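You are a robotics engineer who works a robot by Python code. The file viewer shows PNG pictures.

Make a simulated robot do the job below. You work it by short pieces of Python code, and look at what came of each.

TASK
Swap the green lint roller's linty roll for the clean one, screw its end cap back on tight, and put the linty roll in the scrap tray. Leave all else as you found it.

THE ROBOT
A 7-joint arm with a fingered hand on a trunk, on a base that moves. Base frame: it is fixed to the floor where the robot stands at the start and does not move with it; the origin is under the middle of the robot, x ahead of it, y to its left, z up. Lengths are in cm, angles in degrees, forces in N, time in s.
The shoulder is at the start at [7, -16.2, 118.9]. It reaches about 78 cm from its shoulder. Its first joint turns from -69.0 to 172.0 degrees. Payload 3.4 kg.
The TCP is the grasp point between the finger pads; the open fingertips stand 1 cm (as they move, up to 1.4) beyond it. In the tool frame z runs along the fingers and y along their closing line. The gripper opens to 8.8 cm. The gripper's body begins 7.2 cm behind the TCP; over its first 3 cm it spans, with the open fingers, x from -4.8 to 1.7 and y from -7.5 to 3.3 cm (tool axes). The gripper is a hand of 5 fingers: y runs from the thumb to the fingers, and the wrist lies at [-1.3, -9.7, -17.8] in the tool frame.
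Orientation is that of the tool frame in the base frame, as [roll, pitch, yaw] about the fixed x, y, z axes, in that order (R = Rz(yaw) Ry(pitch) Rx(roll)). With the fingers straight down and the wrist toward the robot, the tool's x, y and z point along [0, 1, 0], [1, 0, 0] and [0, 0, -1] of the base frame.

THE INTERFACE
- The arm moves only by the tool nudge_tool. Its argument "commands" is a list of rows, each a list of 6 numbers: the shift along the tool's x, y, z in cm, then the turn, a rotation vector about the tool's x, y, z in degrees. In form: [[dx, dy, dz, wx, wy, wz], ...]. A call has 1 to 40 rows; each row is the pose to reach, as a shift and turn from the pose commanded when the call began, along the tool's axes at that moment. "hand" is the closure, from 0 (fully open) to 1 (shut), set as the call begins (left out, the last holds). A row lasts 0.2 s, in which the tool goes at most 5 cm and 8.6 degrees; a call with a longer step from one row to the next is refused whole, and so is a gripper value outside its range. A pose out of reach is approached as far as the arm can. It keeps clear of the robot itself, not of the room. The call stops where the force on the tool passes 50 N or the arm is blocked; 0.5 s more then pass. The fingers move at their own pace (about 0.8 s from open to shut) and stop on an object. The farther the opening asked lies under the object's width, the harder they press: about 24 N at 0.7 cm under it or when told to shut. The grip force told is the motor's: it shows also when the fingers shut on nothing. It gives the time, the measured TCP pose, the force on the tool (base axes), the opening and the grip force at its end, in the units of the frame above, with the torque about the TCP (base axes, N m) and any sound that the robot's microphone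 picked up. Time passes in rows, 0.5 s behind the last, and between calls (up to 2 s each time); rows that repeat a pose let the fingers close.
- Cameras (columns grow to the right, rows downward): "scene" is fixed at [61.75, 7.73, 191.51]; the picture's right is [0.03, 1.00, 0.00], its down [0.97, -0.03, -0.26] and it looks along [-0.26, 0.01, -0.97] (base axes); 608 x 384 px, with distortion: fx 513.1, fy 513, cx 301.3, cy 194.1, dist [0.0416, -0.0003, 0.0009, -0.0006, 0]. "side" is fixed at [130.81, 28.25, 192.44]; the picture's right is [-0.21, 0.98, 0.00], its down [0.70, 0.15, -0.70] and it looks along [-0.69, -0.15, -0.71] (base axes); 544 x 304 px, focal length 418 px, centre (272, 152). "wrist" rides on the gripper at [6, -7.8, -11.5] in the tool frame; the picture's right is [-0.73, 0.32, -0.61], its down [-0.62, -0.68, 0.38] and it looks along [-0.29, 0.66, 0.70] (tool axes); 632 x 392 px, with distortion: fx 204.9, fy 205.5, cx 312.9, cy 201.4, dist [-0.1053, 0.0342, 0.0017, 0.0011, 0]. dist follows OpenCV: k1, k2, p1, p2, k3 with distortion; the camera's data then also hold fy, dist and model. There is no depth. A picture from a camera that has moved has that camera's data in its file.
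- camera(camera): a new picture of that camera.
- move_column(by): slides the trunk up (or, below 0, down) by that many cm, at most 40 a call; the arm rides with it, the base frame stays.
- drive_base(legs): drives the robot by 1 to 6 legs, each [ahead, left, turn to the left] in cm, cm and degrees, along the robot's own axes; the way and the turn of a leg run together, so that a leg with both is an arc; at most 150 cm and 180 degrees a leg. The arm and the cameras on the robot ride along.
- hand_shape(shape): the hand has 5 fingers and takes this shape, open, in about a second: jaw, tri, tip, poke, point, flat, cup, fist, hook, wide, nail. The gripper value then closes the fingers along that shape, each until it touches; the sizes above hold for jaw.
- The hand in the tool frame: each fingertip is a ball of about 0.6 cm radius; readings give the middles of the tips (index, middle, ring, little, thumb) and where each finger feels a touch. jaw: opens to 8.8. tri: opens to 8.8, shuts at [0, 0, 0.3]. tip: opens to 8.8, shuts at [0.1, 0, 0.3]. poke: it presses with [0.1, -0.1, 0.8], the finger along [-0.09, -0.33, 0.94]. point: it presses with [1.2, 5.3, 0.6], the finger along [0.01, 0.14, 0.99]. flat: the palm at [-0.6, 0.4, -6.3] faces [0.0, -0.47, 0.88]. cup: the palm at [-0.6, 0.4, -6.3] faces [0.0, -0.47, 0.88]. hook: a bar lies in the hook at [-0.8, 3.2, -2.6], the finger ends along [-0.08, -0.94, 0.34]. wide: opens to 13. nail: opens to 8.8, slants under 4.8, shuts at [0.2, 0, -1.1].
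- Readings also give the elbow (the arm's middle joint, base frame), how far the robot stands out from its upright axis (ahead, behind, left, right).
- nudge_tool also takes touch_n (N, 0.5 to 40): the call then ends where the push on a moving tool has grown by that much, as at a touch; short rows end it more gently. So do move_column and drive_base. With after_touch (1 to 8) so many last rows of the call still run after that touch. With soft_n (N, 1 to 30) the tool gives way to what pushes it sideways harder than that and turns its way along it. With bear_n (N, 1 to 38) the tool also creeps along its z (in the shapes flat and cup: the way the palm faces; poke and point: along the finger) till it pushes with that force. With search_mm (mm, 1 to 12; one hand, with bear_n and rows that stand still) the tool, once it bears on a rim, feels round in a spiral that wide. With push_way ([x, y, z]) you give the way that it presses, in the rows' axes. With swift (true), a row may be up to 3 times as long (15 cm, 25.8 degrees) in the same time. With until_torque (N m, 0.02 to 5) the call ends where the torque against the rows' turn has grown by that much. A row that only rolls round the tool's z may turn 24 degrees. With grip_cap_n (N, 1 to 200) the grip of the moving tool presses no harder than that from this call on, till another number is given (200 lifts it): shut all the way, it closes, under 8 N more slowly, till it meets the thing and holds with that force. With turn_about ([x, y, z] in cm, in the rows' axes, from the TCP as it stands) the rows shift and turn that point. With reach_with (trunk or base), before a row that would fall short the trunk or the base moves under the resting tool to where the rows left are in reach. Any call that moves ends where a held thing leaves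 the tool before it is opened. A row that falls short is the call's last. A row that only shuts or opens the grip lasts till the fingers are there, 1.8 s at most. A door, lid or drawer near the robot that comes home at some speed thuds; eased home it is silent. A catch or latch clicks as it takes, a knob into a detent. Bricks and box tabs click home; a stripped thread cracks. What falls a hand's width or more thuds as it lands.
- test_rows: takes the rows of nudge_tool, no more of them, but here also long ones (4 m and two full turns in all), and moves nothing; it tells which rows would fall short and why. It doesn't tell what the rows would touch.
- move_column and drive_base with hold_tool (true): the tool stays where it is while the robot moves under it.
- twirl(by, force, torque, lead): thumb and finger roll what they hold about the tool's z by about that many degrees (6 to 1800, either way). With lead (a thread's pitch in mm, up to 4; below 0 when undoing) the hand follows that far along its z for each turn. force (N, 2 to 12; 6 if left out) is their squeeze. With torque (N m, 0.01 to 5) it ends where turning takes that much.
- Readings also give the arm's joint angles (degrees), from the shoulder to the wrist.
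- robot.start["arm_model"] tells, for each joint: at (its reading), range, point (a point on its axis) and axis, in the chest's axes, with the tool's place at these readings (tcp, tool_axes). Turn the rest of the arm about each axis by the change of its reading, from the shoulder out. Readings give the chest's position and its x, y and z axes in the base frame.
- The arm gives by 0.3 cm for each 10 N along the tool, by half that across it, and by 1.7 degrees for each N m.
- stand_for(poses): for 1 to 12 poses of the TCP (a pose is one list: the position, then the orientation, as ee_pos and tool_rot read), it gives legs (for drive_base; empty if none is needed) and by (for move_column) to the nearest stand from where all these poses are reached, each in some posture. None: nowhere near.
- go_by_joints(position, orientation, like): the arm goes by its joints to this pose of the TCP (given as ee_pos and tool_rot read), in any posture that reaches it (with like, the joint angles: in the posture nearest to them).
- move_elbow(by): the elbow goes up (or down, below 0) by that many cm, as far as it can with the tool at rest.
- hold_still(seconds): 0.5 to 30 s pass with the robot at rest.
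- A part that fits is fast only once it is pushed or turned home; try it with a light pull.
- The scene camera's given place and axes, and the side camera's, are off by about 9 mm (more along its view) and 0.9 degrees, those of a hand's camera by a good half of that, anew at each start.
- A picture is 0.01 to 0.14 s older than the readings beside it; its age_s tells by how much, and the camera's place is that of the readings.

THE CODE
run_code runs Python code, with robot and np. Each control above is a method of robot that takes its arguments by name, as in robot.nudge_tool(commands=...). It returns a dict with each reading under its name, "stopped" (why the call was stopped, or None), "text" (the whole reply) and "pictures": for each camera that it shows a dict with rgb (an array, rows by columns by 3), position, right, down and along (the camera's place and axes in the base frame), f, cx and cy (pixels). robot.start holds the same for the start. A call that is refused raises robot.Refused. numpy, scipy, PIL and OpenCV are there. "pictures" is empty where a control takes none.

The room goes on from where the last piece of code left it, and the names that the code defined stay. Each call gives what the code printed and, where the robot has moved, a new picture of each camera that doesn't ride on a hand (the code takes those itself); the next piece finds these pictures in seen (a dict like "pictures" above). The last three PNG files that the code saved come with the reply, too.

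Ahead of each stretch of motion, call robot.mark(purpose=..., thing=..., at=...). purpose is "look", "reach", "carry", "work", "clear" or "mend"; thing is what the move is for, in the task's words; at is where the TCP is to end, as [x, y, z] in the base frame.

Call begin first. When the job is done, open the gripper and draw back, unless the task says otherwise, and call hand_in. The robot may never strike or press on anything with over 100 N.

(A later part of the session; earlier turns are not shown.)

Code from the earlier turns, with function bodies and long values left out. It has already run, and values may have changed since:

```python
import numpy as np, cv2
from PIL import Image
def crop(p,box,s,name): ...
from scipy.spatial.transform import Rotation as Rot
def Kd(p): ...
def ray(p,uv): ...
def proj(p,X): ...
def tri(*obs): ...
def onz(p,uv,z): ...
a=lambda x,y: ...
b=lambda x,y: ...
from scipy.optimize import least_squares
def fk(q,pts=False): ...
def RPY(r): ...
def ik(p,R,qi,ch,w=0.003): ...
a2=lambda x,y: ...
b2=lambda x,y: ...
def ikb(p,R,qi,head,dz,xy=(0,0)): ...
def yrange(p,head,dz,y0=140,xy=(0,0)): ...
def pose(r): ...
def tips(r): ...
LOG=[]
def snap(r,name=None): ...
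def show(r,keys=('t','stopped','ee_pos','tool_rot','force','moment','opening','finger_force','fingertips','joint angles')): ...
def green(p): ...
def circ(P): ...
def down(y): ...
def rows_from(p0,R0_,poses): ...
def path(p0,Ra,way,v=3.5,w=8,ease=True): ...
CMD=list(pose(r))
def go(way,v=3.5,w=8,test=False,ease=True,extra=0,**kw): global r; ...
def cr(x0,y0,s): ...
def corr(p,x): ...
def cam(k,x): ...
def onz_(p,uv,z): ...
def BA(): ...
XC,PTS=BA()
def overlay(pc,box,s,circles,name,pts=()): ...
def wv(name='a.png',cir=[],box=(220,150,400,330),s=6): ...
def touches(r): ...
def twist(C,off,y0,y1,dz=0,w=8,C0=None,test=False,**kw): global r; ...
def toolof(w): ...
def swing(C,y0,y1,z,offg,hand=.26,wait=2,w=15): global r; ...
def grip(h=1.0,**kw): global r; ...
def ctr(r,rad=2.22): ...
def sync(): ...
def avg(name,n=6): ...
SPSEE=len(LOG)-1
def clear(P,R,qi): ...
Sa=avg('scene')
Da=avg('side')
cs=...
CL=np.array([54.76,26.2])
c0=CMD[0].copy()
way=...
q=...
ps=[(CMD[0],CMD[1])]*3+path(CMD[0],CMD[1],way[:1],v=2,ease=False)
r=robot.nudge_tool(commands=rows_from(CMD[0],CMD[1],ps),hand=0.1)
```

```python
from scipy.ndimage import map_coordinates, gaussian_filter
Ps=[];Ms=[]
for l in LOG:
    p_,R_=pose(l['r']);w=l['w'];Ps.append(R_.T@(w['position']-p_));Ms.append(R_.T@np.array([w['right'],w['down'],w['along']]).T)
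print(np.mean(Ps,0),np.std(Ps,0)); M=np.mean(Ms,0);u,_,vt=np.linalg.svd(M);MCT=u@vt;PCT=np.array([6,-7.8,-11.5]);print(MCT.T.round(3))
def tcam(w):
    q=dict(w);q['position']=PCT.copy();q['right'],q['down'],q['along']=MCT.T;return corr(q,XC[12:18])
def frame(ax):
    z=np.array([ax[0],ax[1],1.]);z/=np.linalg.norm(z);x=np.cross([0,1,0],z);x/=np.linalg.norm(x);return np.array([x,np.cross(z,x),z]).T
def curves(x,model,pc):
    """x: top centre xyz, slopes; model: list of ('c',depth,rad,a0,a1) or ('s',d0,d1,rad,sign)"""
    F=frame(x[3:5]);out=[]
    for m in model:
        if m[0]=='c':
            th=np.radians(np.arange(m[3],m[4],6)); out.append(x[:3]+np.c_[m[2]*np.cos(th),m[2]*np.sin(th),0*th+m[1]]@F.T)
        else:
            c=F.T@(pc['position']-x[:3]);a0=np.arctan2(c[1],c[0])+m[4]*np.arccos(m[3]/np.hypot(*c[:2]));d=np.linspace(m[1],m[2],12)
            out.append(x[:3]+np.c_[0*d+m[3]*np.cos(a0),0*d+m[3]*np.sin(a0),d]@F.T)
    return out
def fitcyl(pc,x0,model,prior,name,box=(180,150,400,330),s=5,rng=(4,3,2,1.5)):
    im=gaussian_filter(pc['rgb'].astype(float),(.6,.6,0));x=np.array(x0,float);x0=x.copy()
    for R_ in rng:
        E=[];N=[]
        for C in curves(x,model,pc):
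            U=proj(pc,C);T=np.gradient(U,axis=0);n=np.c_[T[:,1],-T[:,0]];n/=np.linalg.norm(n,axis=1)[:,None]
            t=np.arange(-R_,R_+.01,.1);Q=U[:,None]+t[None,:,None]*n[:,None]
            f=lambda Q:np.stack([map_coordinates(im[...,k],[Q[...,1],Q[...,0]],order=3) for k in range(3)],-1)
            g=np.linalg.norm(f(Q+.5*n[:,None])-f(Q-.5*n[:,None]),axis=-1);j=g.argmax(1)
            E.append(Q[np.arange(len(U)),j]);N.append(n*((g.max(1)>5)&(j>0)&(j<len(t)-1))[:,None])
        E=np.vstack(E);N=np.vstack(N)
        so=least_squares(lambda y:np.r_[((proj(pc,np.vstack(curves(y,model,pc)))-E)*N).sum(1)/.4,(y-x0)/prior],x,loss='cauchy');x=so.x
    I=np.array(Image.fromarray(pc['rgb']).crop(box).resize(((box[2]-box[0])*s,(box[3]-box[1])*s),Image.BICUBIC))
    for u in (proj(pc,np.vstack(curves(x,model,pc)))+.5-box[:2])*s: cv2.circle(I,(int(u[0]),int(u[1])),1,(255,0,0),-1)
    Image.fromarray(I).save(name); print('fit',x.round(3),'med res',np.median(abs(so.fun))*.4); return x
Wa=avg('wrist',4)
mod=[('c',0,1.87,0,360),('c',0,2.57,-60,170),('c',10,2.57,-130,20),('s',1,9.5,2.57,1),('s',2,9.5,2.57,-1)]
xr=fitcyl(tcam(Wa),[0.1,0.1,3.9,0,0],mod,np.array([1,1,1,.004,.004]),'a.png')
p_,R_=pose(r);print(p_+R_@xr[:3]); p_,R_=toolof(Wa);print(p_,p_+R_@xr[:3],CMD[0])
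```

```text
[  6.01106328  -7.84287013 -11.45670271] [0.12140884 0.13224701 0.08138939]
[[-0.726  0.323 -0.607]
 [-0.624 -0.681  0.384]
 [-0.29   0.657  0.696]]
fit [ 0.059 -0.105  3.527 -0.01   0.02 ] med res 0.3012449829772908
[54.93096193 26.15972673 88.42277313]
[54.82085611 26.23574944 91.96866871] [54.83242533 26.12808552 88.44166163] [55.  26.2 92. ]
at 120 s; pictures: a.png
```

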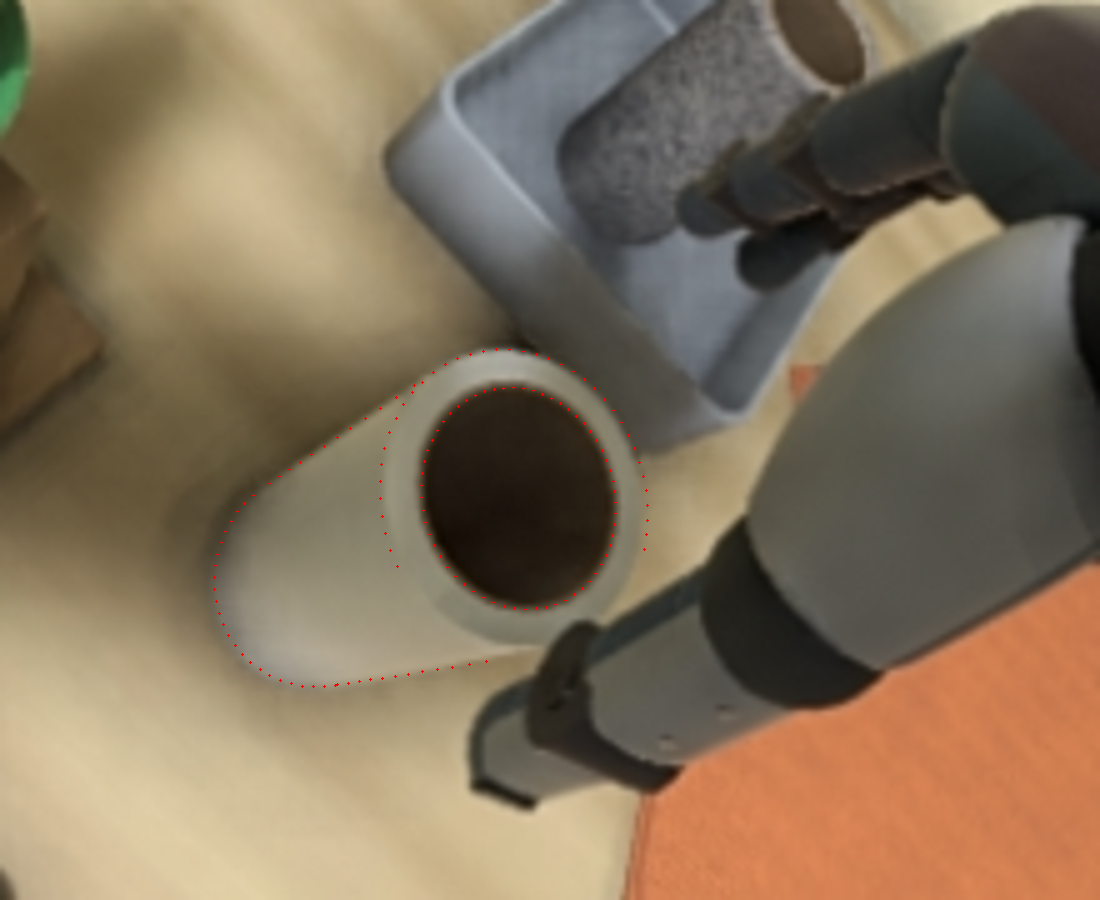

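```python
go([(CMD[0]+CMD[1]@[-.25,-.15,5.9],CMD[1])],v=2,hand=0.2)
L=snap(r)
Wa=avg('wrist',4)
mod=[('c',0,1.9,-60,120),('c',0,2.6,-40,110),('c',10,2.6,-130,20),('s',1,9.5,2.6,1),('s',6.5,9.5,2.6,-1)]
xref=fitcyl(tcam(Wa),[0.25,0.15,-2.1,0,0],mod,np.array([1,1,1,.05,.05]),'a.png',box=(200,150,420,330))
```

```text
t: 121.5
ee_pos: [55.09, 26.34, 86.08]
tool_rot: [179.9, 0.3, -150.0]
force: [0.4, -0.8, 0.5]
moment: [0.02, 0.0, 0.01]
opening: 7.07
finger_force: 0.1
shape: tri
fingertips: [[0.68, 4.09, 0.33], [-0.82, 4.09, 0.28], [-2.11, -0.59, -4.62], [-3.12, -0.66, -5.25], [-0.04, -4.16, 0.31]]
joint angles: [72.1, 31.8, -88.2, 48.2, 121.2, -60.5, -77.5]
elbow: [44.66, -1.25, 111.38]
joints allow a turn about the tool's z of: [30.0, -10.0]
trunk travel left (down, up): [-68.7, 25.3]
robot x, y, heading: [-0.04, -0.21, 40.3]
stands out: [64.4, 26.1, 26.1, 36.1]
chest position: [0.23, -0.04, 120.02]
chest axes: [[0.7603, 0.6496, -0.0012], [-0.6496, 0.7603, 0.0015], [0.0019, -0.0004, 1.0]]
fit [ 0.146  0.213 -1.808 -0.007  0.002] med res 0.19899624670104457
at 122 s; pictures: scene, side, a.png
```

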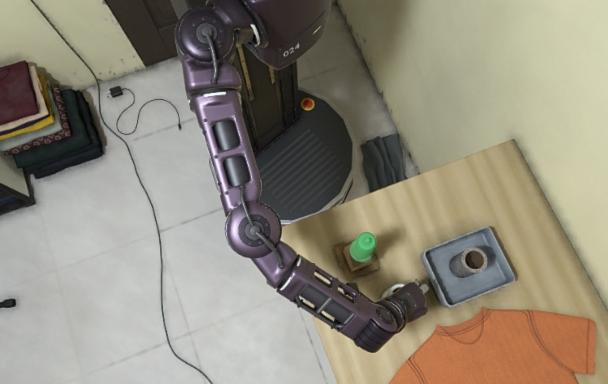

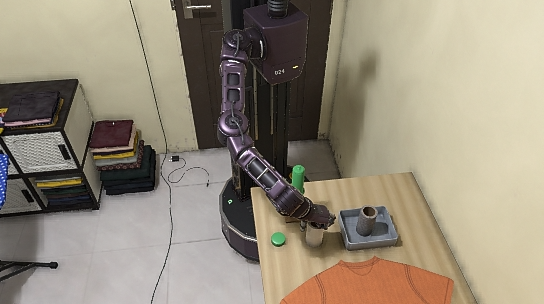

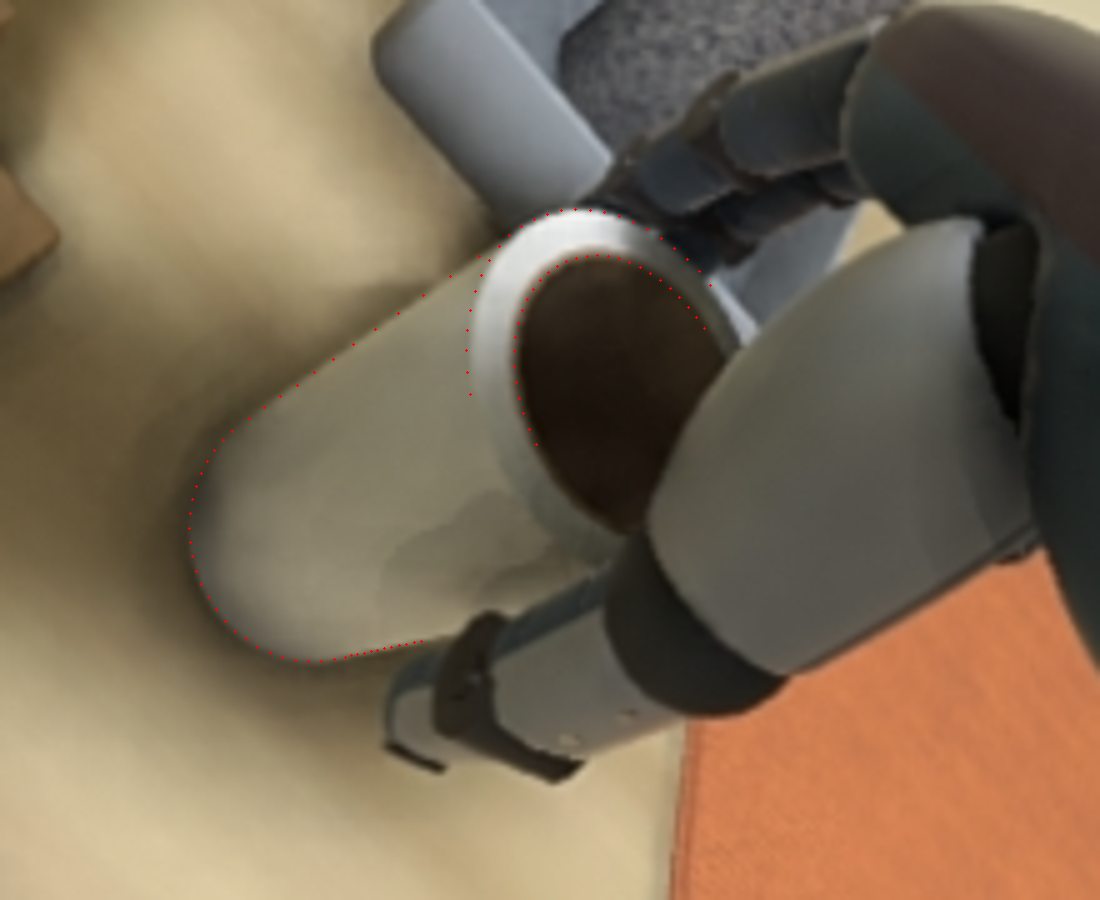

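```python
grip(grip_cap_n=6)
Wa=avg('wrist',4); x1=fitcyl(tcam(Wa),xref,mod,np.array([1,1,.3,.05,.05]),'b.png',box=(200,150,420,330),rng=(6,4,3,2,1.5))
grip(grip_cap_n=15)
L=snap(r)
Wa=avg('wrist',4); x2=fitcyl(tcam(Wa),x1,mod,np.array([1,1,.3,.05,.05]),'a.png',box=(200,150,420,330),rng=(6,4,3,2,1.5))
```

```text
t: 123.3
ee_pos: [55.1, 26.31, 86.05]
tool_rot: [179.9, 0.3, -150.0]
force: [-0.1, -0.1, 0.0]
mean force: [-0.13, -0.03, 0.18]
moment: [-0.03, -0.01, 0.01]
opening: 4.44
finger_force: 6.2
shape: tri
fingertips: [[0.8, 2.81, 0.31], [-0.66, 2.71, 0.29], [-2.11, -0.63, -4.98], [-2.92, -0.59, -5.54], [0.04, -3.04, 0.26]]
touch: [[0.76, 2.44, 0.31], [-0.54, 2.22, 0.25], -, -, [-0.04, -2.55, 0.19]]
joint angles: [72.0, 31.8, -88.3, 48.3, 121.1, -60.5, -77.4]
elbow: [44.66, -1.25, 111.38]
joints allow a turn about the tool's z of: [30.0, -10.0]
trunk travel left (down, up): [-68.7, 25.3]
robot x, y, heading: [-0.04, -0.21, 40.3]
stands out: [64.4, 26.1, 26.1, 36.1]
chest position: [0.24, -0.05, 120.02]
chest axes: [[0.7603, 0.6496, -0.0013], [-0.6496, 0.7603, 0.0016], [0.002, -0.0004, 1.0]]
fit [ 5.900e-02  6.900e-02 -1.779e+00  1.000e-03  2.900e-02] med res 0.1595739624901817
t: 124.0
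ee_pos: [55.13, 26.32, 86.05]
tool_rot: [179.9, 0.3, -150.0]
force: [-0.1, 0.5, -0.4]
mean force: [0.1, -0.03, -0.22]
moment: [0.03, -0.02, 0.01]
opening: 4.04
finger_force: 15.1
shape: tri
fingertips: [[0.82, 2.56, 0.25], [-0.71, 2.6, 0.26], [-2.1, -0.54, -5.4], [-3.1, -0.56, -5.94], [-0.04, -2.86, 0.22]]
touch: [[0.81, 2.38, 0.27], [-0.62, 2.29, 0.23], -, -, [-0.01, -2.37, 0.2]]
joint angles: [72.0, 31.8, -88.2, 48.1, 121.2, -60.6, -77.6]
elbow: [44.66, -1.25, 111.38]
joints allow a turn about the tool's z of: [30.0, -10.0]
trunk travel left (down, up): [-68.7, 25.3]
robot x, y, heading: [-0.04, -0.21, 40.3]
stands out: [64.4, 26.1, 26.1, 36.1]
chest position: [0.24, -0.05, 120.02]
chest axes: [[0.7603, 0.6496, -0.0013], [-0.6496, 0.7603, 0.0016], [0.002, -0.0004, 1.0]]
fit [ 0.048  0.255 -1.556 -0.012  0.014] med res 0.2946440293886802
at 124 s; pictures: scene, side, b.png, a.png
```

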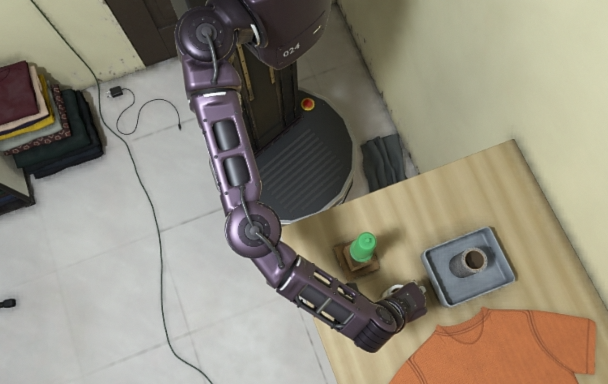

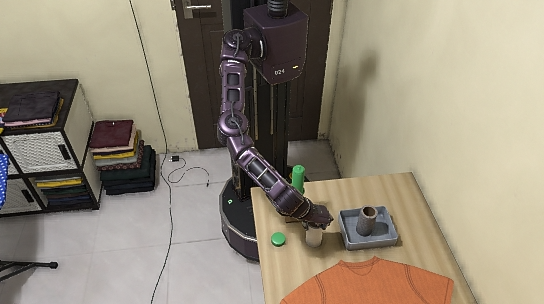

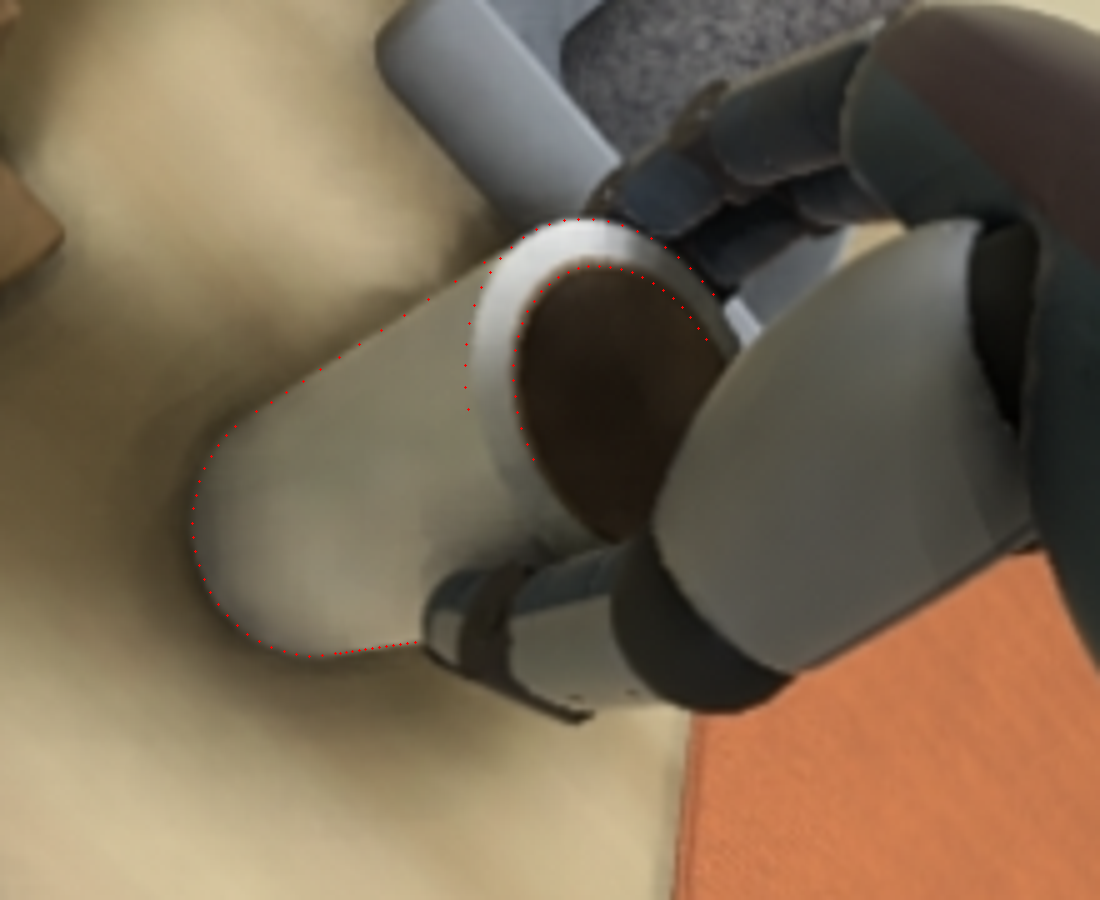

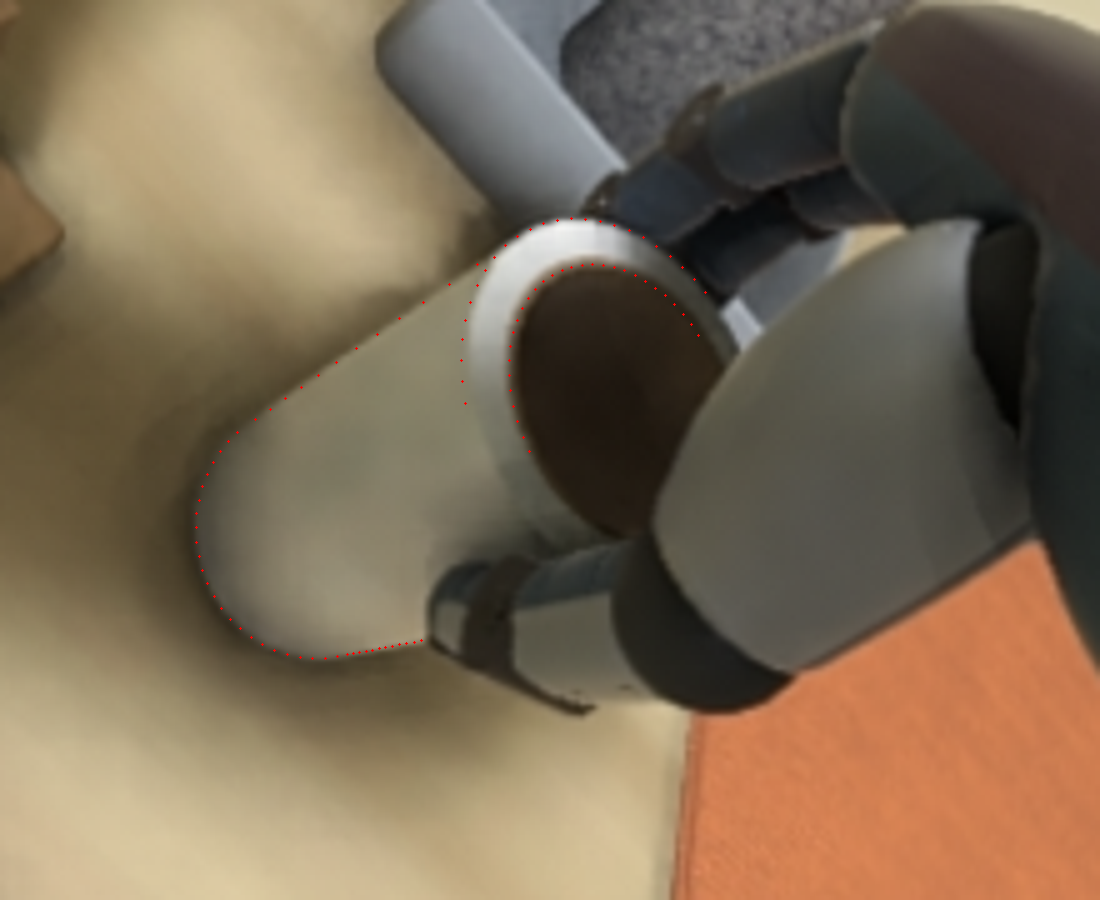

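```python
robot.mark(purpose='carry',thing="clean roll",at=[45.4,18.6,97.9])
c0=CMD[0].copy()
way=[(c0+[0,0,6],down(210)),(c0+[-.5,-.3,17],down(207)),([52.5,24.2,110],down(204)),([48.5,21,112],down(200)),(np.array([45.38,18.62,111.3])-down(195)@[0.05,.3,0],down(195))]
go(way,v=3.2)
L=snap(r)
Wa=avg('wrist',4); x3=fitcyl(tcam(Wa),x2,mod,np.array([1,1,.3,.05,.05]),'a.png',box=(160,150,400,330),rng=(6,4,3,2,1.5))
crop(avg('side'),(270,110,340,215),9,'b.png')
```

```text
t: 127.0
ee_pos: [45.22, 18.36, 111.42]
tool_rot: [179.7, 0.7, -164.8]
force: [-0.2, 0.2, -1.0]
moment: [-0.02, 0.01, 0.0]
opening: 3.96
finger_force: 14.2
shape: tri
fingertips: [[0.82, 2.56, 0.25], [-0.71, 2.6, 0.26], [-2.09, -0.34, -5.42], [-3.13, -0.51, -5.92], [-0.04, -2.86, 0.22]]
touch: [[0.8, 2.29, 0.3], [-0.55, 2.27, 0.32], -, -, [-0.01, -2.34, 0.19]]
joint angles: [104.7, 61.1, -90.8, 108.6, 111.1, -63.3, -18.3]
elbow: [45.36, -16.29, 124.6]
joints allow a turn about the tool's z of: [150.0, -50.0]
trunk travel left (down, up): [-68.7, 25.3]
robot x, y, heading: [-0.04, -0.21, 40.3]
stands out: [51.8, 26.1, 26.1, 48.5]
chest position: [0.3, -0.15, 120.01]
chest axes: [[0.7602, 0.6496, -0.0005], [-0.6496, 0.7602, 0.002], [0.0017, -0.0012, 1.0]]
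fit [ 0.062  0.388 -1.489 -0.011  0.004] med res 0.3004458585365381
at 127 s; pictures: scene, side, a.png, b.png
```

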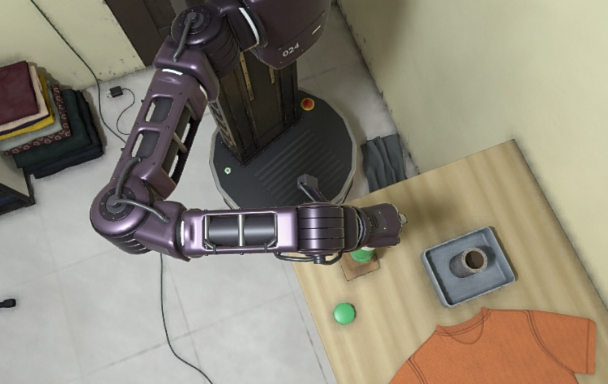

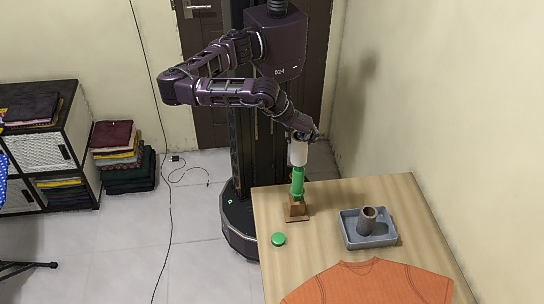

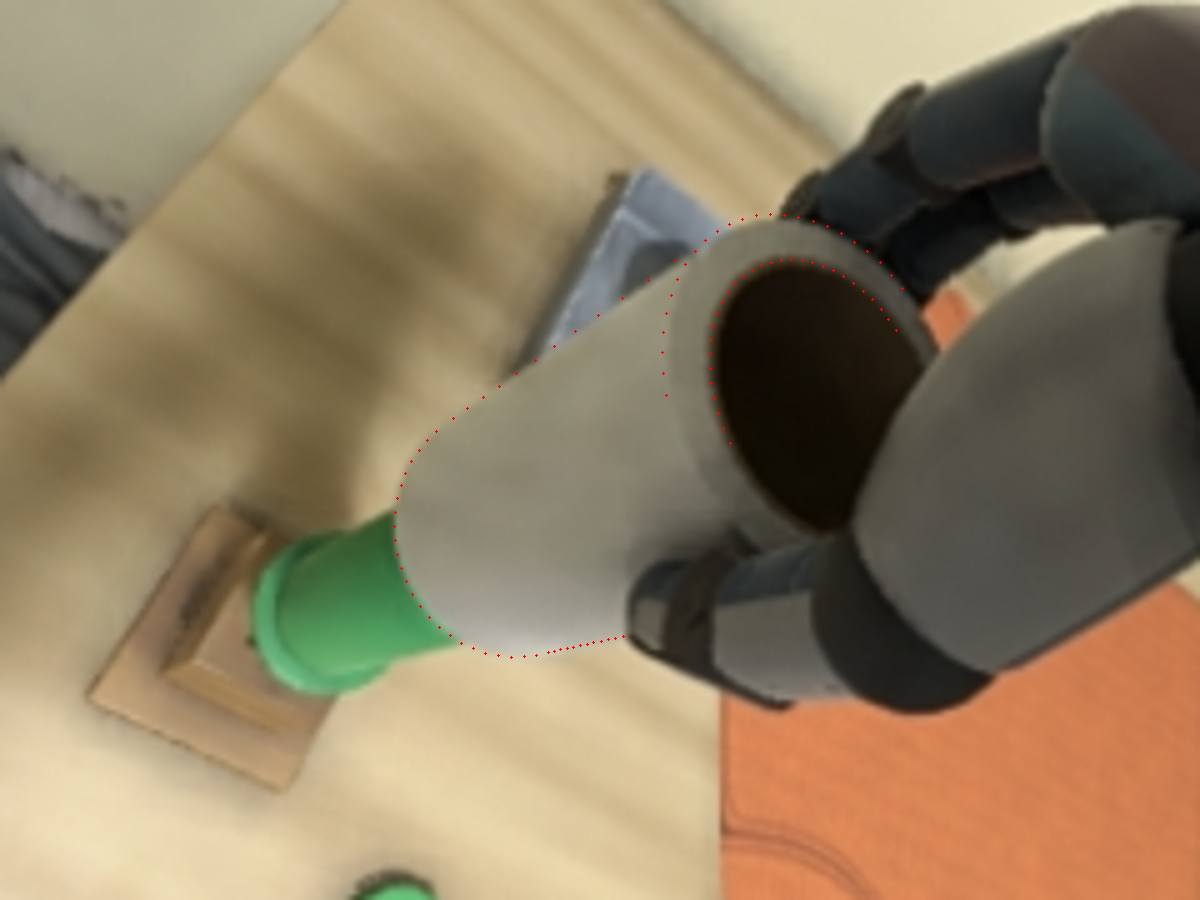

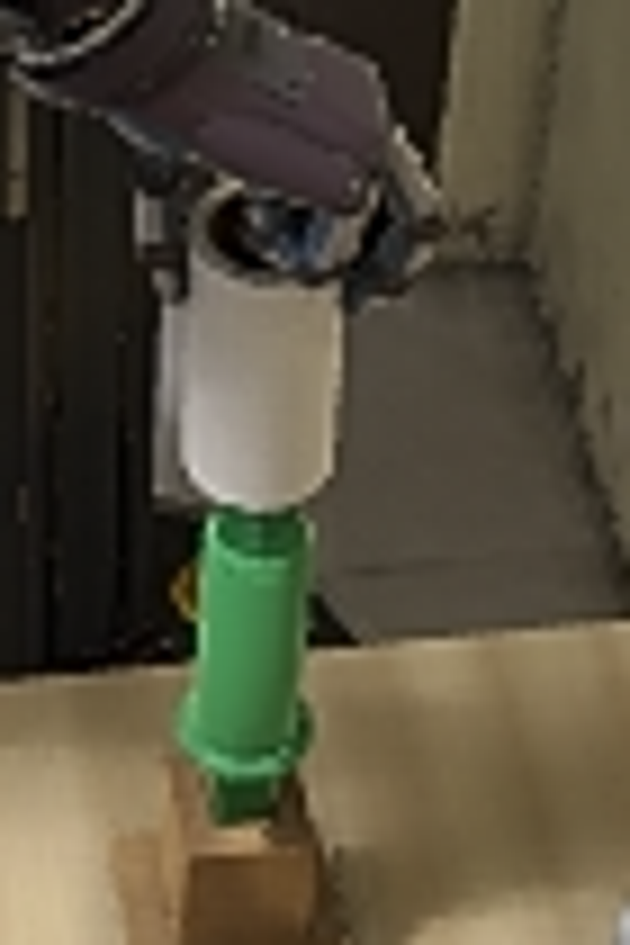

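```python
p_,R_=pose(r);pw,Rw=toolof(Wa);print(p_,pw,CMD[0],Rot.from_matrix(Rw).as_euler('xyz',degrees=True))
for pp,RR in((p_,R_),(pw,Rw),tuple(CMD)): print((RR.T@(np.array([45.38,18.62,99.9])-pp)).round(2),(RR.T@[0,0,-1]).round(3))
x3b=fitcyl(tcam(Wa),[.1,.2,-1.85,0,0.01],[('c',0,1.87,-60,120),('c',0,2.57,-40,110),('c',10,2.57,-130,20),('s',1,9.5,2.57,1),('s',6.5,9.5,2.57,-1)],np.array([1,1,.01,.05,.05]),'b.png',box=(160,150,400,330),rng=(4,3,2,1.5))
print('bottom',x3b[:3]+frame(x3b[3:5])[:,2]*10)
ms=[('c',10.1,2.35,-130,30),('c',10.1,1.8,-110,10),('s',4,9,1.8,1),('s',4,9,1.8,-1)]
xs=fitcyl(tcam(Wa),[0.05,.3,11.45,0,0],ms,np.array([1,1,.02,.006,.006]),'a.png',box=(190,225,280,305),s=11,rng=(3,2,1.5))
```

```text
[ 45.22  18.36 111.42] [ 45.13662559  18.35166506 111.34866244] [ 45.505942   18.3431632 111.3      ] [ 179.71731265    0.56796017 -164.84430135]
[-0.08  0.15 11.52] [ 0.012 -0.005  1.   ]
[-0.19  0.14 11.45] [ 0.01  -0.005  1.   ]
[ 0.05  0.3  11.4 ] [ 0. -0.  1.]
fit [ 0.14   0.269 -1.632 -0.014  0.009] med res 0.2877908575408748
bottom [1.89832137e-03 3.60280068e-01 8.36665445e+00]
fit [-1.0700e-01  2.1200e-01  1.1447e+01 -3.0000e-03 -1.0000e-03] med res 0.2202729589976666
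at 127 s; pictures: b.png, a.png
```

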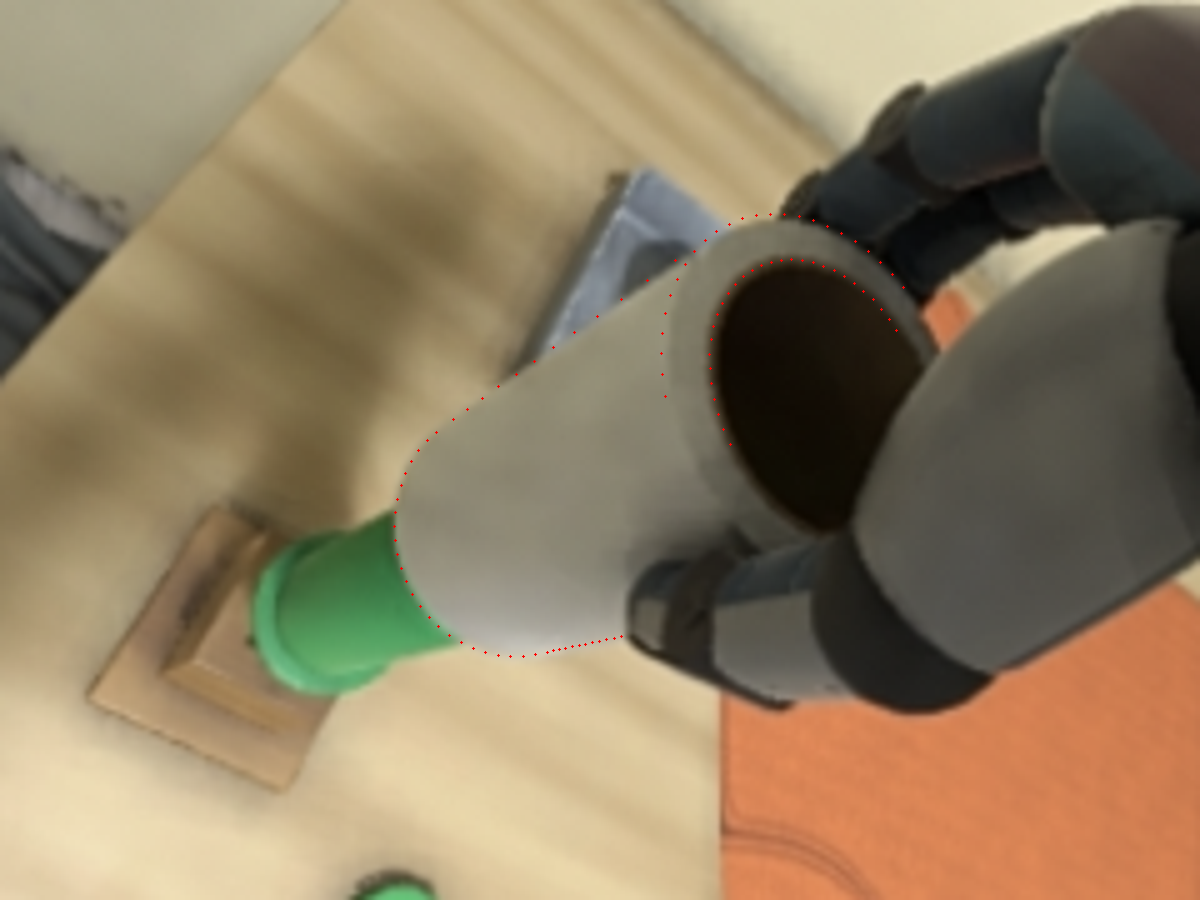

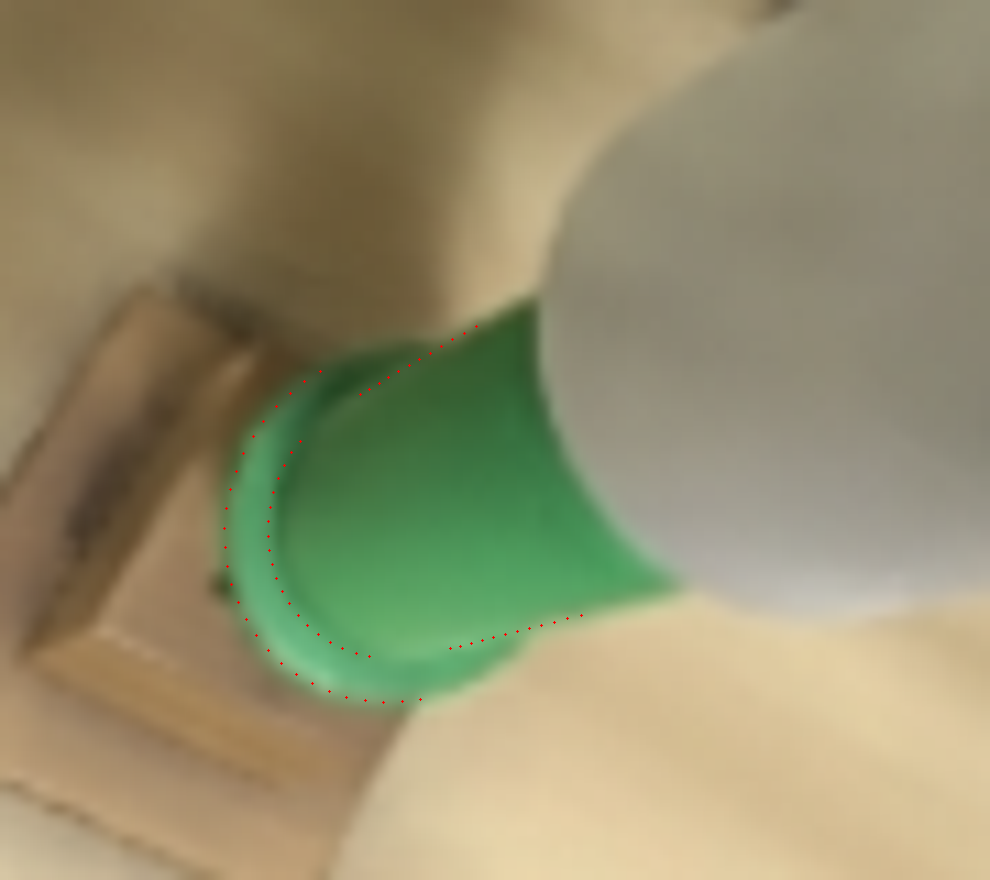

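```python
def meanpose(n=1):
    w=robot.camera(camera='wrist')['pictures']['wrist'];p1,R1=toolof(w);p2,R2=pose(r)
    return [(p1+p2)/2,Rot.from_matrix([R1,R2]).mean().as_matrix()]
CMD[:]=meanpose()
SP=CMD[0]+CMD[1]@[-.11,.19,11.45];print(SP)
Pt=SP-down(195)@[.03,.32,0]
go([([Pt[0],Pt[1],109.0],down(195)),([Pt[0],Pt[1],105.5],down(195))],v=.5,ease=False,touch_n=4)
L=snap(r); wv(cir=[],box=(160,150,400,330),s=5)
crop(L['d'],(270,110,340,215),9,'b.png')
```

```text
[45.34174131 18.65736075 99.93736342]
t: 129.3
ee_pos: [45.55, 18.2, 107.82]
tool_rot: [179.8, -0.2, -165.2]
force: [-0.2, 0.2, 0.0]
moment: [0.0, -0.01, 0.01]
opening: 3.96
finger_force: 15.1
shape: tri
fingertips: [[0.8, 2.55, 0.28], [-0.7, 2.46, 0.32], [-2.04, -0.35, -5.54], [-3.13, -0.51, -5.92], [0.14, -2.79, 0.19]]
touch: [[0.63, 2.16, 0.32], [-0.58, 2.18, 0.31], -, -, [0.04, -2.44, 0.13]]
joint angles: [103.3, 61.7, -95.0, 109.2, 110.0, -59.0, -19.6]
elbow: [45.42, -16.5, 123.38]
joints allow a turn about the tool's z of: [150.0, -60.0]
trunk travel left (down, up): [-68.4, 25.6]
robot x, y, heading: [-0.04, -0.21, 40.3]
stands out: [52.1, 26.1, 26.1, 48.9]
chest position: [0.27, -0.16, 119.75]
chest axes: [[0.7602, 0.6496, -0.0008], [-0.6496, 0.7602, 0.0019], [0.0018, -0.0009, 1.0]]
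stopped in row 9: the force on the tool changed by as much as was asked; the commanded pose now lies on the row's line, as far along as the tool got
at 129 s; pictures: scene, side, a.png, b.png
```

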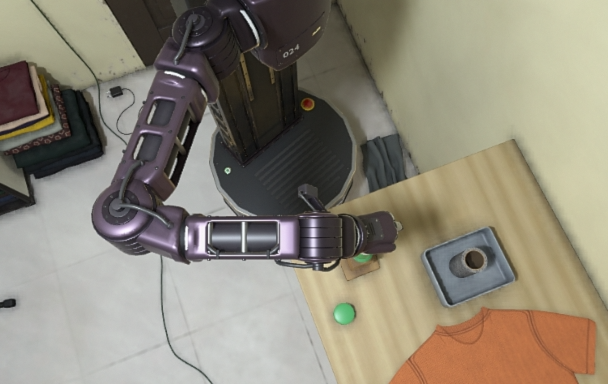

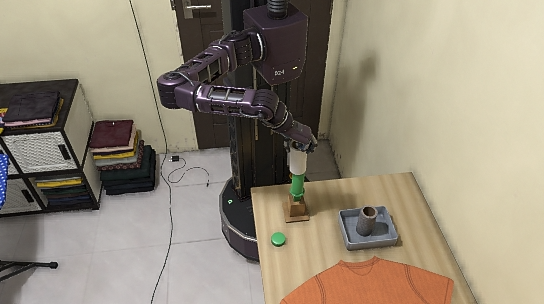

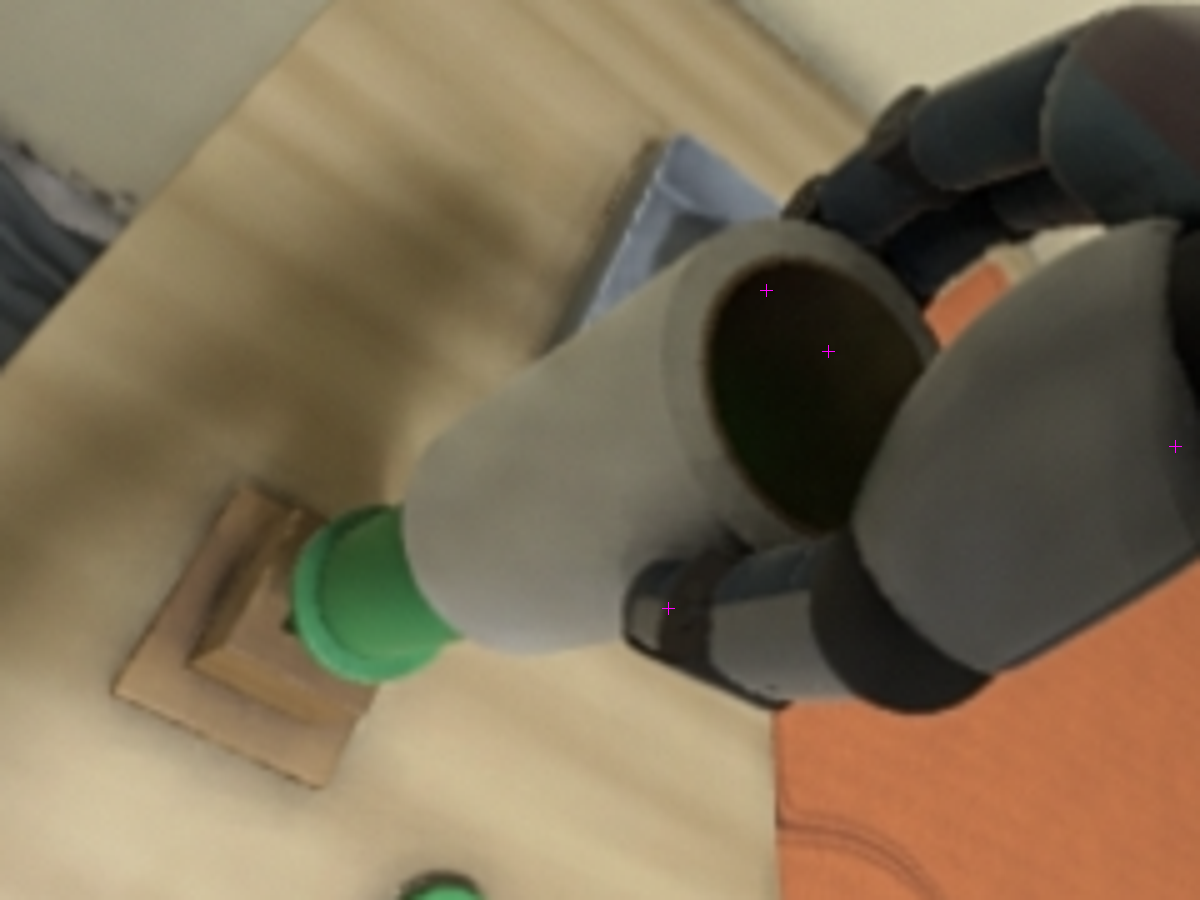

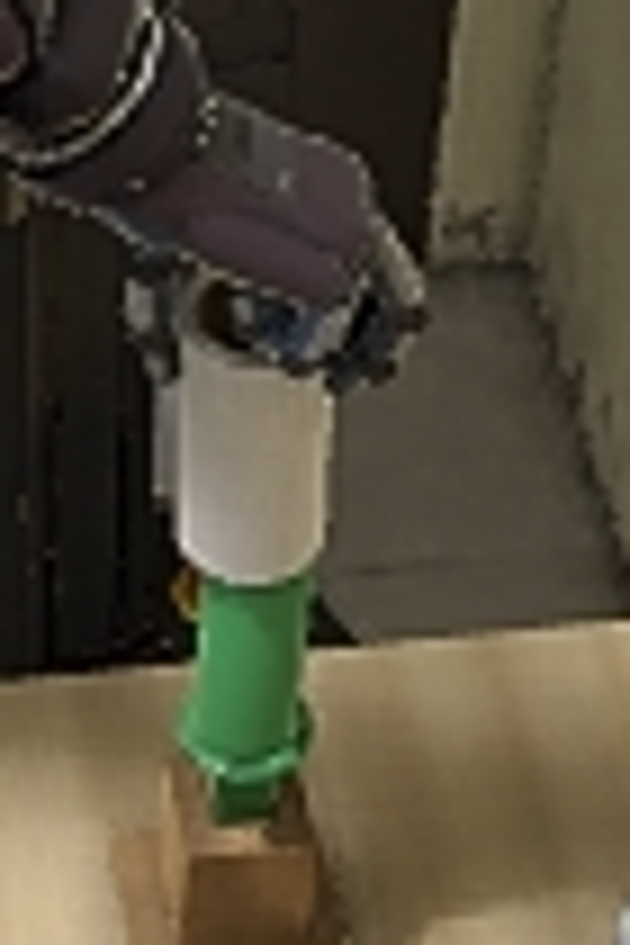

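```python
Wa=avg('wrist',4)
mod2=[('c',0,1.87,-60,120),('c',0,2.57,-40,110),('c',10,2.57,-130,20),('s',1,9.5,2.57,1),('s',6.5,9.5,2.57,-1)]
def both(zs,x0):
    x=fitcyl(tcam(Wa),x0,mod2,np.array([1,1,.01,.05,.05]),'b.png',box=(160,150,400,330),rng=(4,3,2,1.5))
    print('bottom',(x[:3]+frame(x[3:5])[:,2]*10).round(2))
    ms=[('c',10.1,2.35,-130,30),('c',10.1,1.8,-110,10),('s',6.5,9,1.8,1),('s',6.5,9,1.8,-1)]
    xs=fitcyl(tcam(Wa),[0.05,.3,zs,0,0],ms,np.array([1,1,.02,.003,.003]),'a.png',box=(200,215,290,295),s=11,rng=(3,2,1.5))
    return x,xs
mp=meanpose();print(mp[0],Rot.from_matrix(mp[1]).as_euler('xyz',degrees=True),(mp[1].T@(SP-mp[0])).round(2))
x4,xs=both(mp[0][2]-99.93,[.15,.25,-1.8,-.03,0.01])
```

```text
[ 45.52478791  18.18537709 107.79735906] [ 179.85928698   -0.22649266 -165.2453772 ] [0.03 0.48 7.86]
fit [ 0.241  0.1   -1.8   -0.035  0.033] med res 0.27725323928051593
bottom [-0.1   0.43  8.19]
fit [3.280e-01 1.790e-01 7.865e+00 1.000e-03 1.000e-03] med res 0.3260804185092569
at 129 s; pictures: b.png, a.png
```

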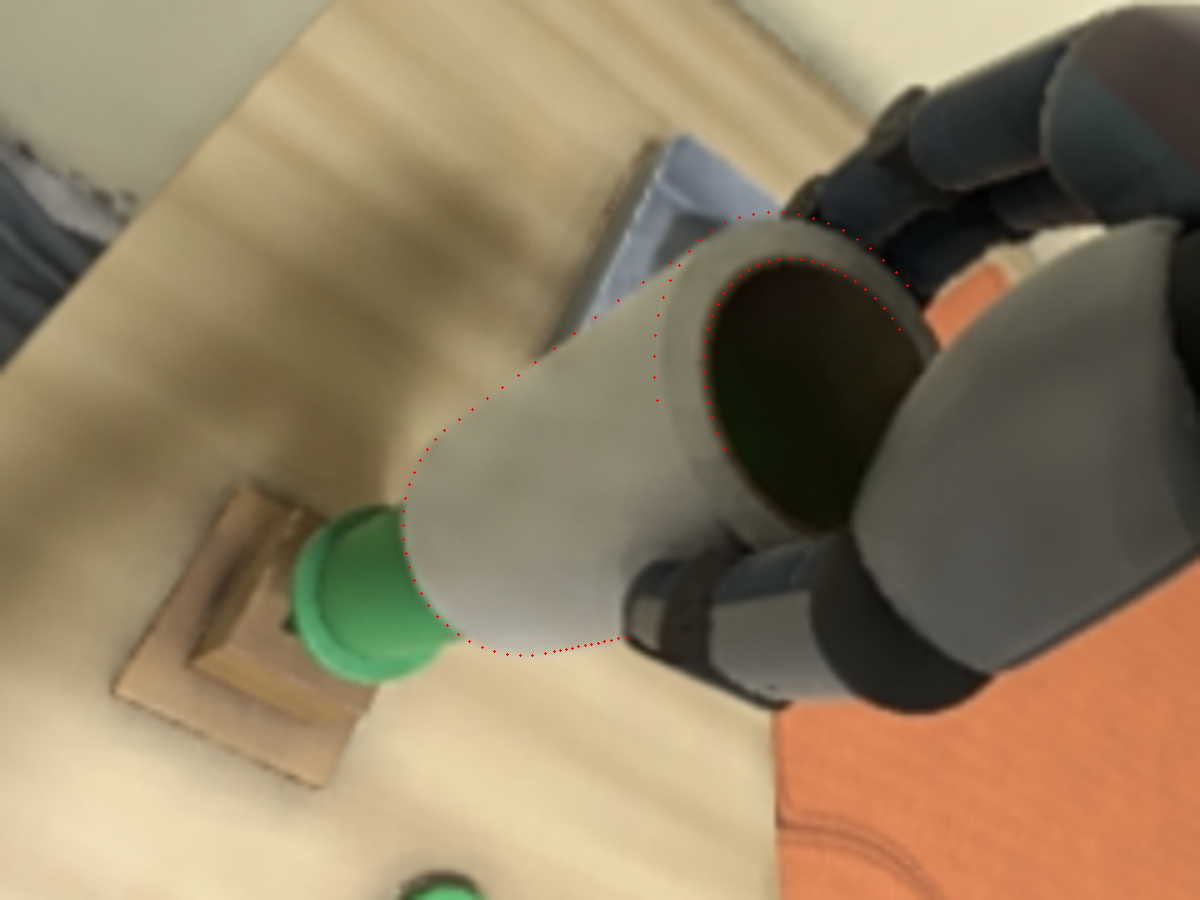

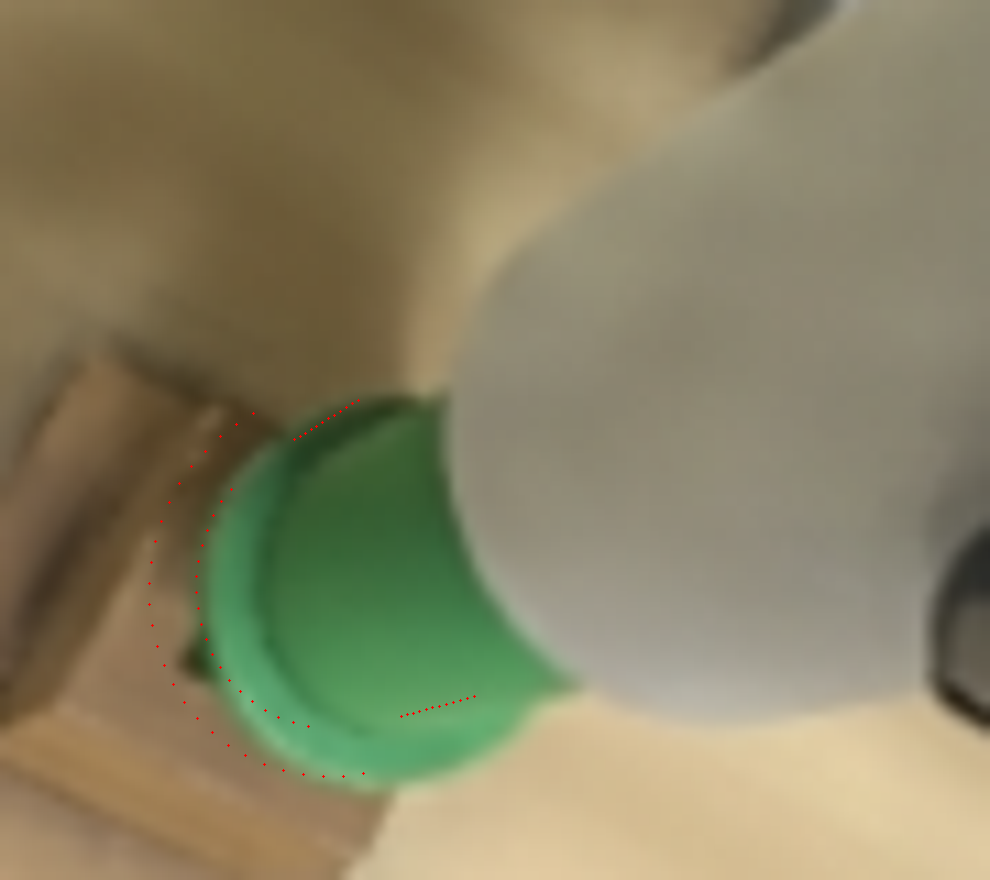

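```python
ms=[('c',10.1,2.35,-130,30),('c',10.1,1.8,-110,10),('s',6.5,9,1.8,1),('s',6.5,9,1.8,-1)]
xs=fitcyl(tcam(Wa),[-0.4,.45,7.87,0,0],ms,np.array([1,1,.02,.003,.003]),'a.png',box=(200,215,290,295),s=11,rng=(2,1.5,1.5))
Da=avg('side');Sa=avg('scene')
cs=[([45.38,18.63,99.4],1.8,(255,255,0)),([45.38,18.63,89.8],2.3,(255,0,255)),([45.38,18.63,99.6],2.57,(255,0,0))]
overlay(corr(Da,XC[6:12]),(275,145,320,205),16,cs,'b.png')
overlay(corr(Sa,XC[:6]),(335,220,395,280),14,cs,'c.png')
```

```text
fit [-2.080e-01  4.790e-01  7.869e+00 -1.000e-03 -1.000e-03] med res 0.27296873978202946
at 129 s; pictures: a.png, b.png, c.png
```

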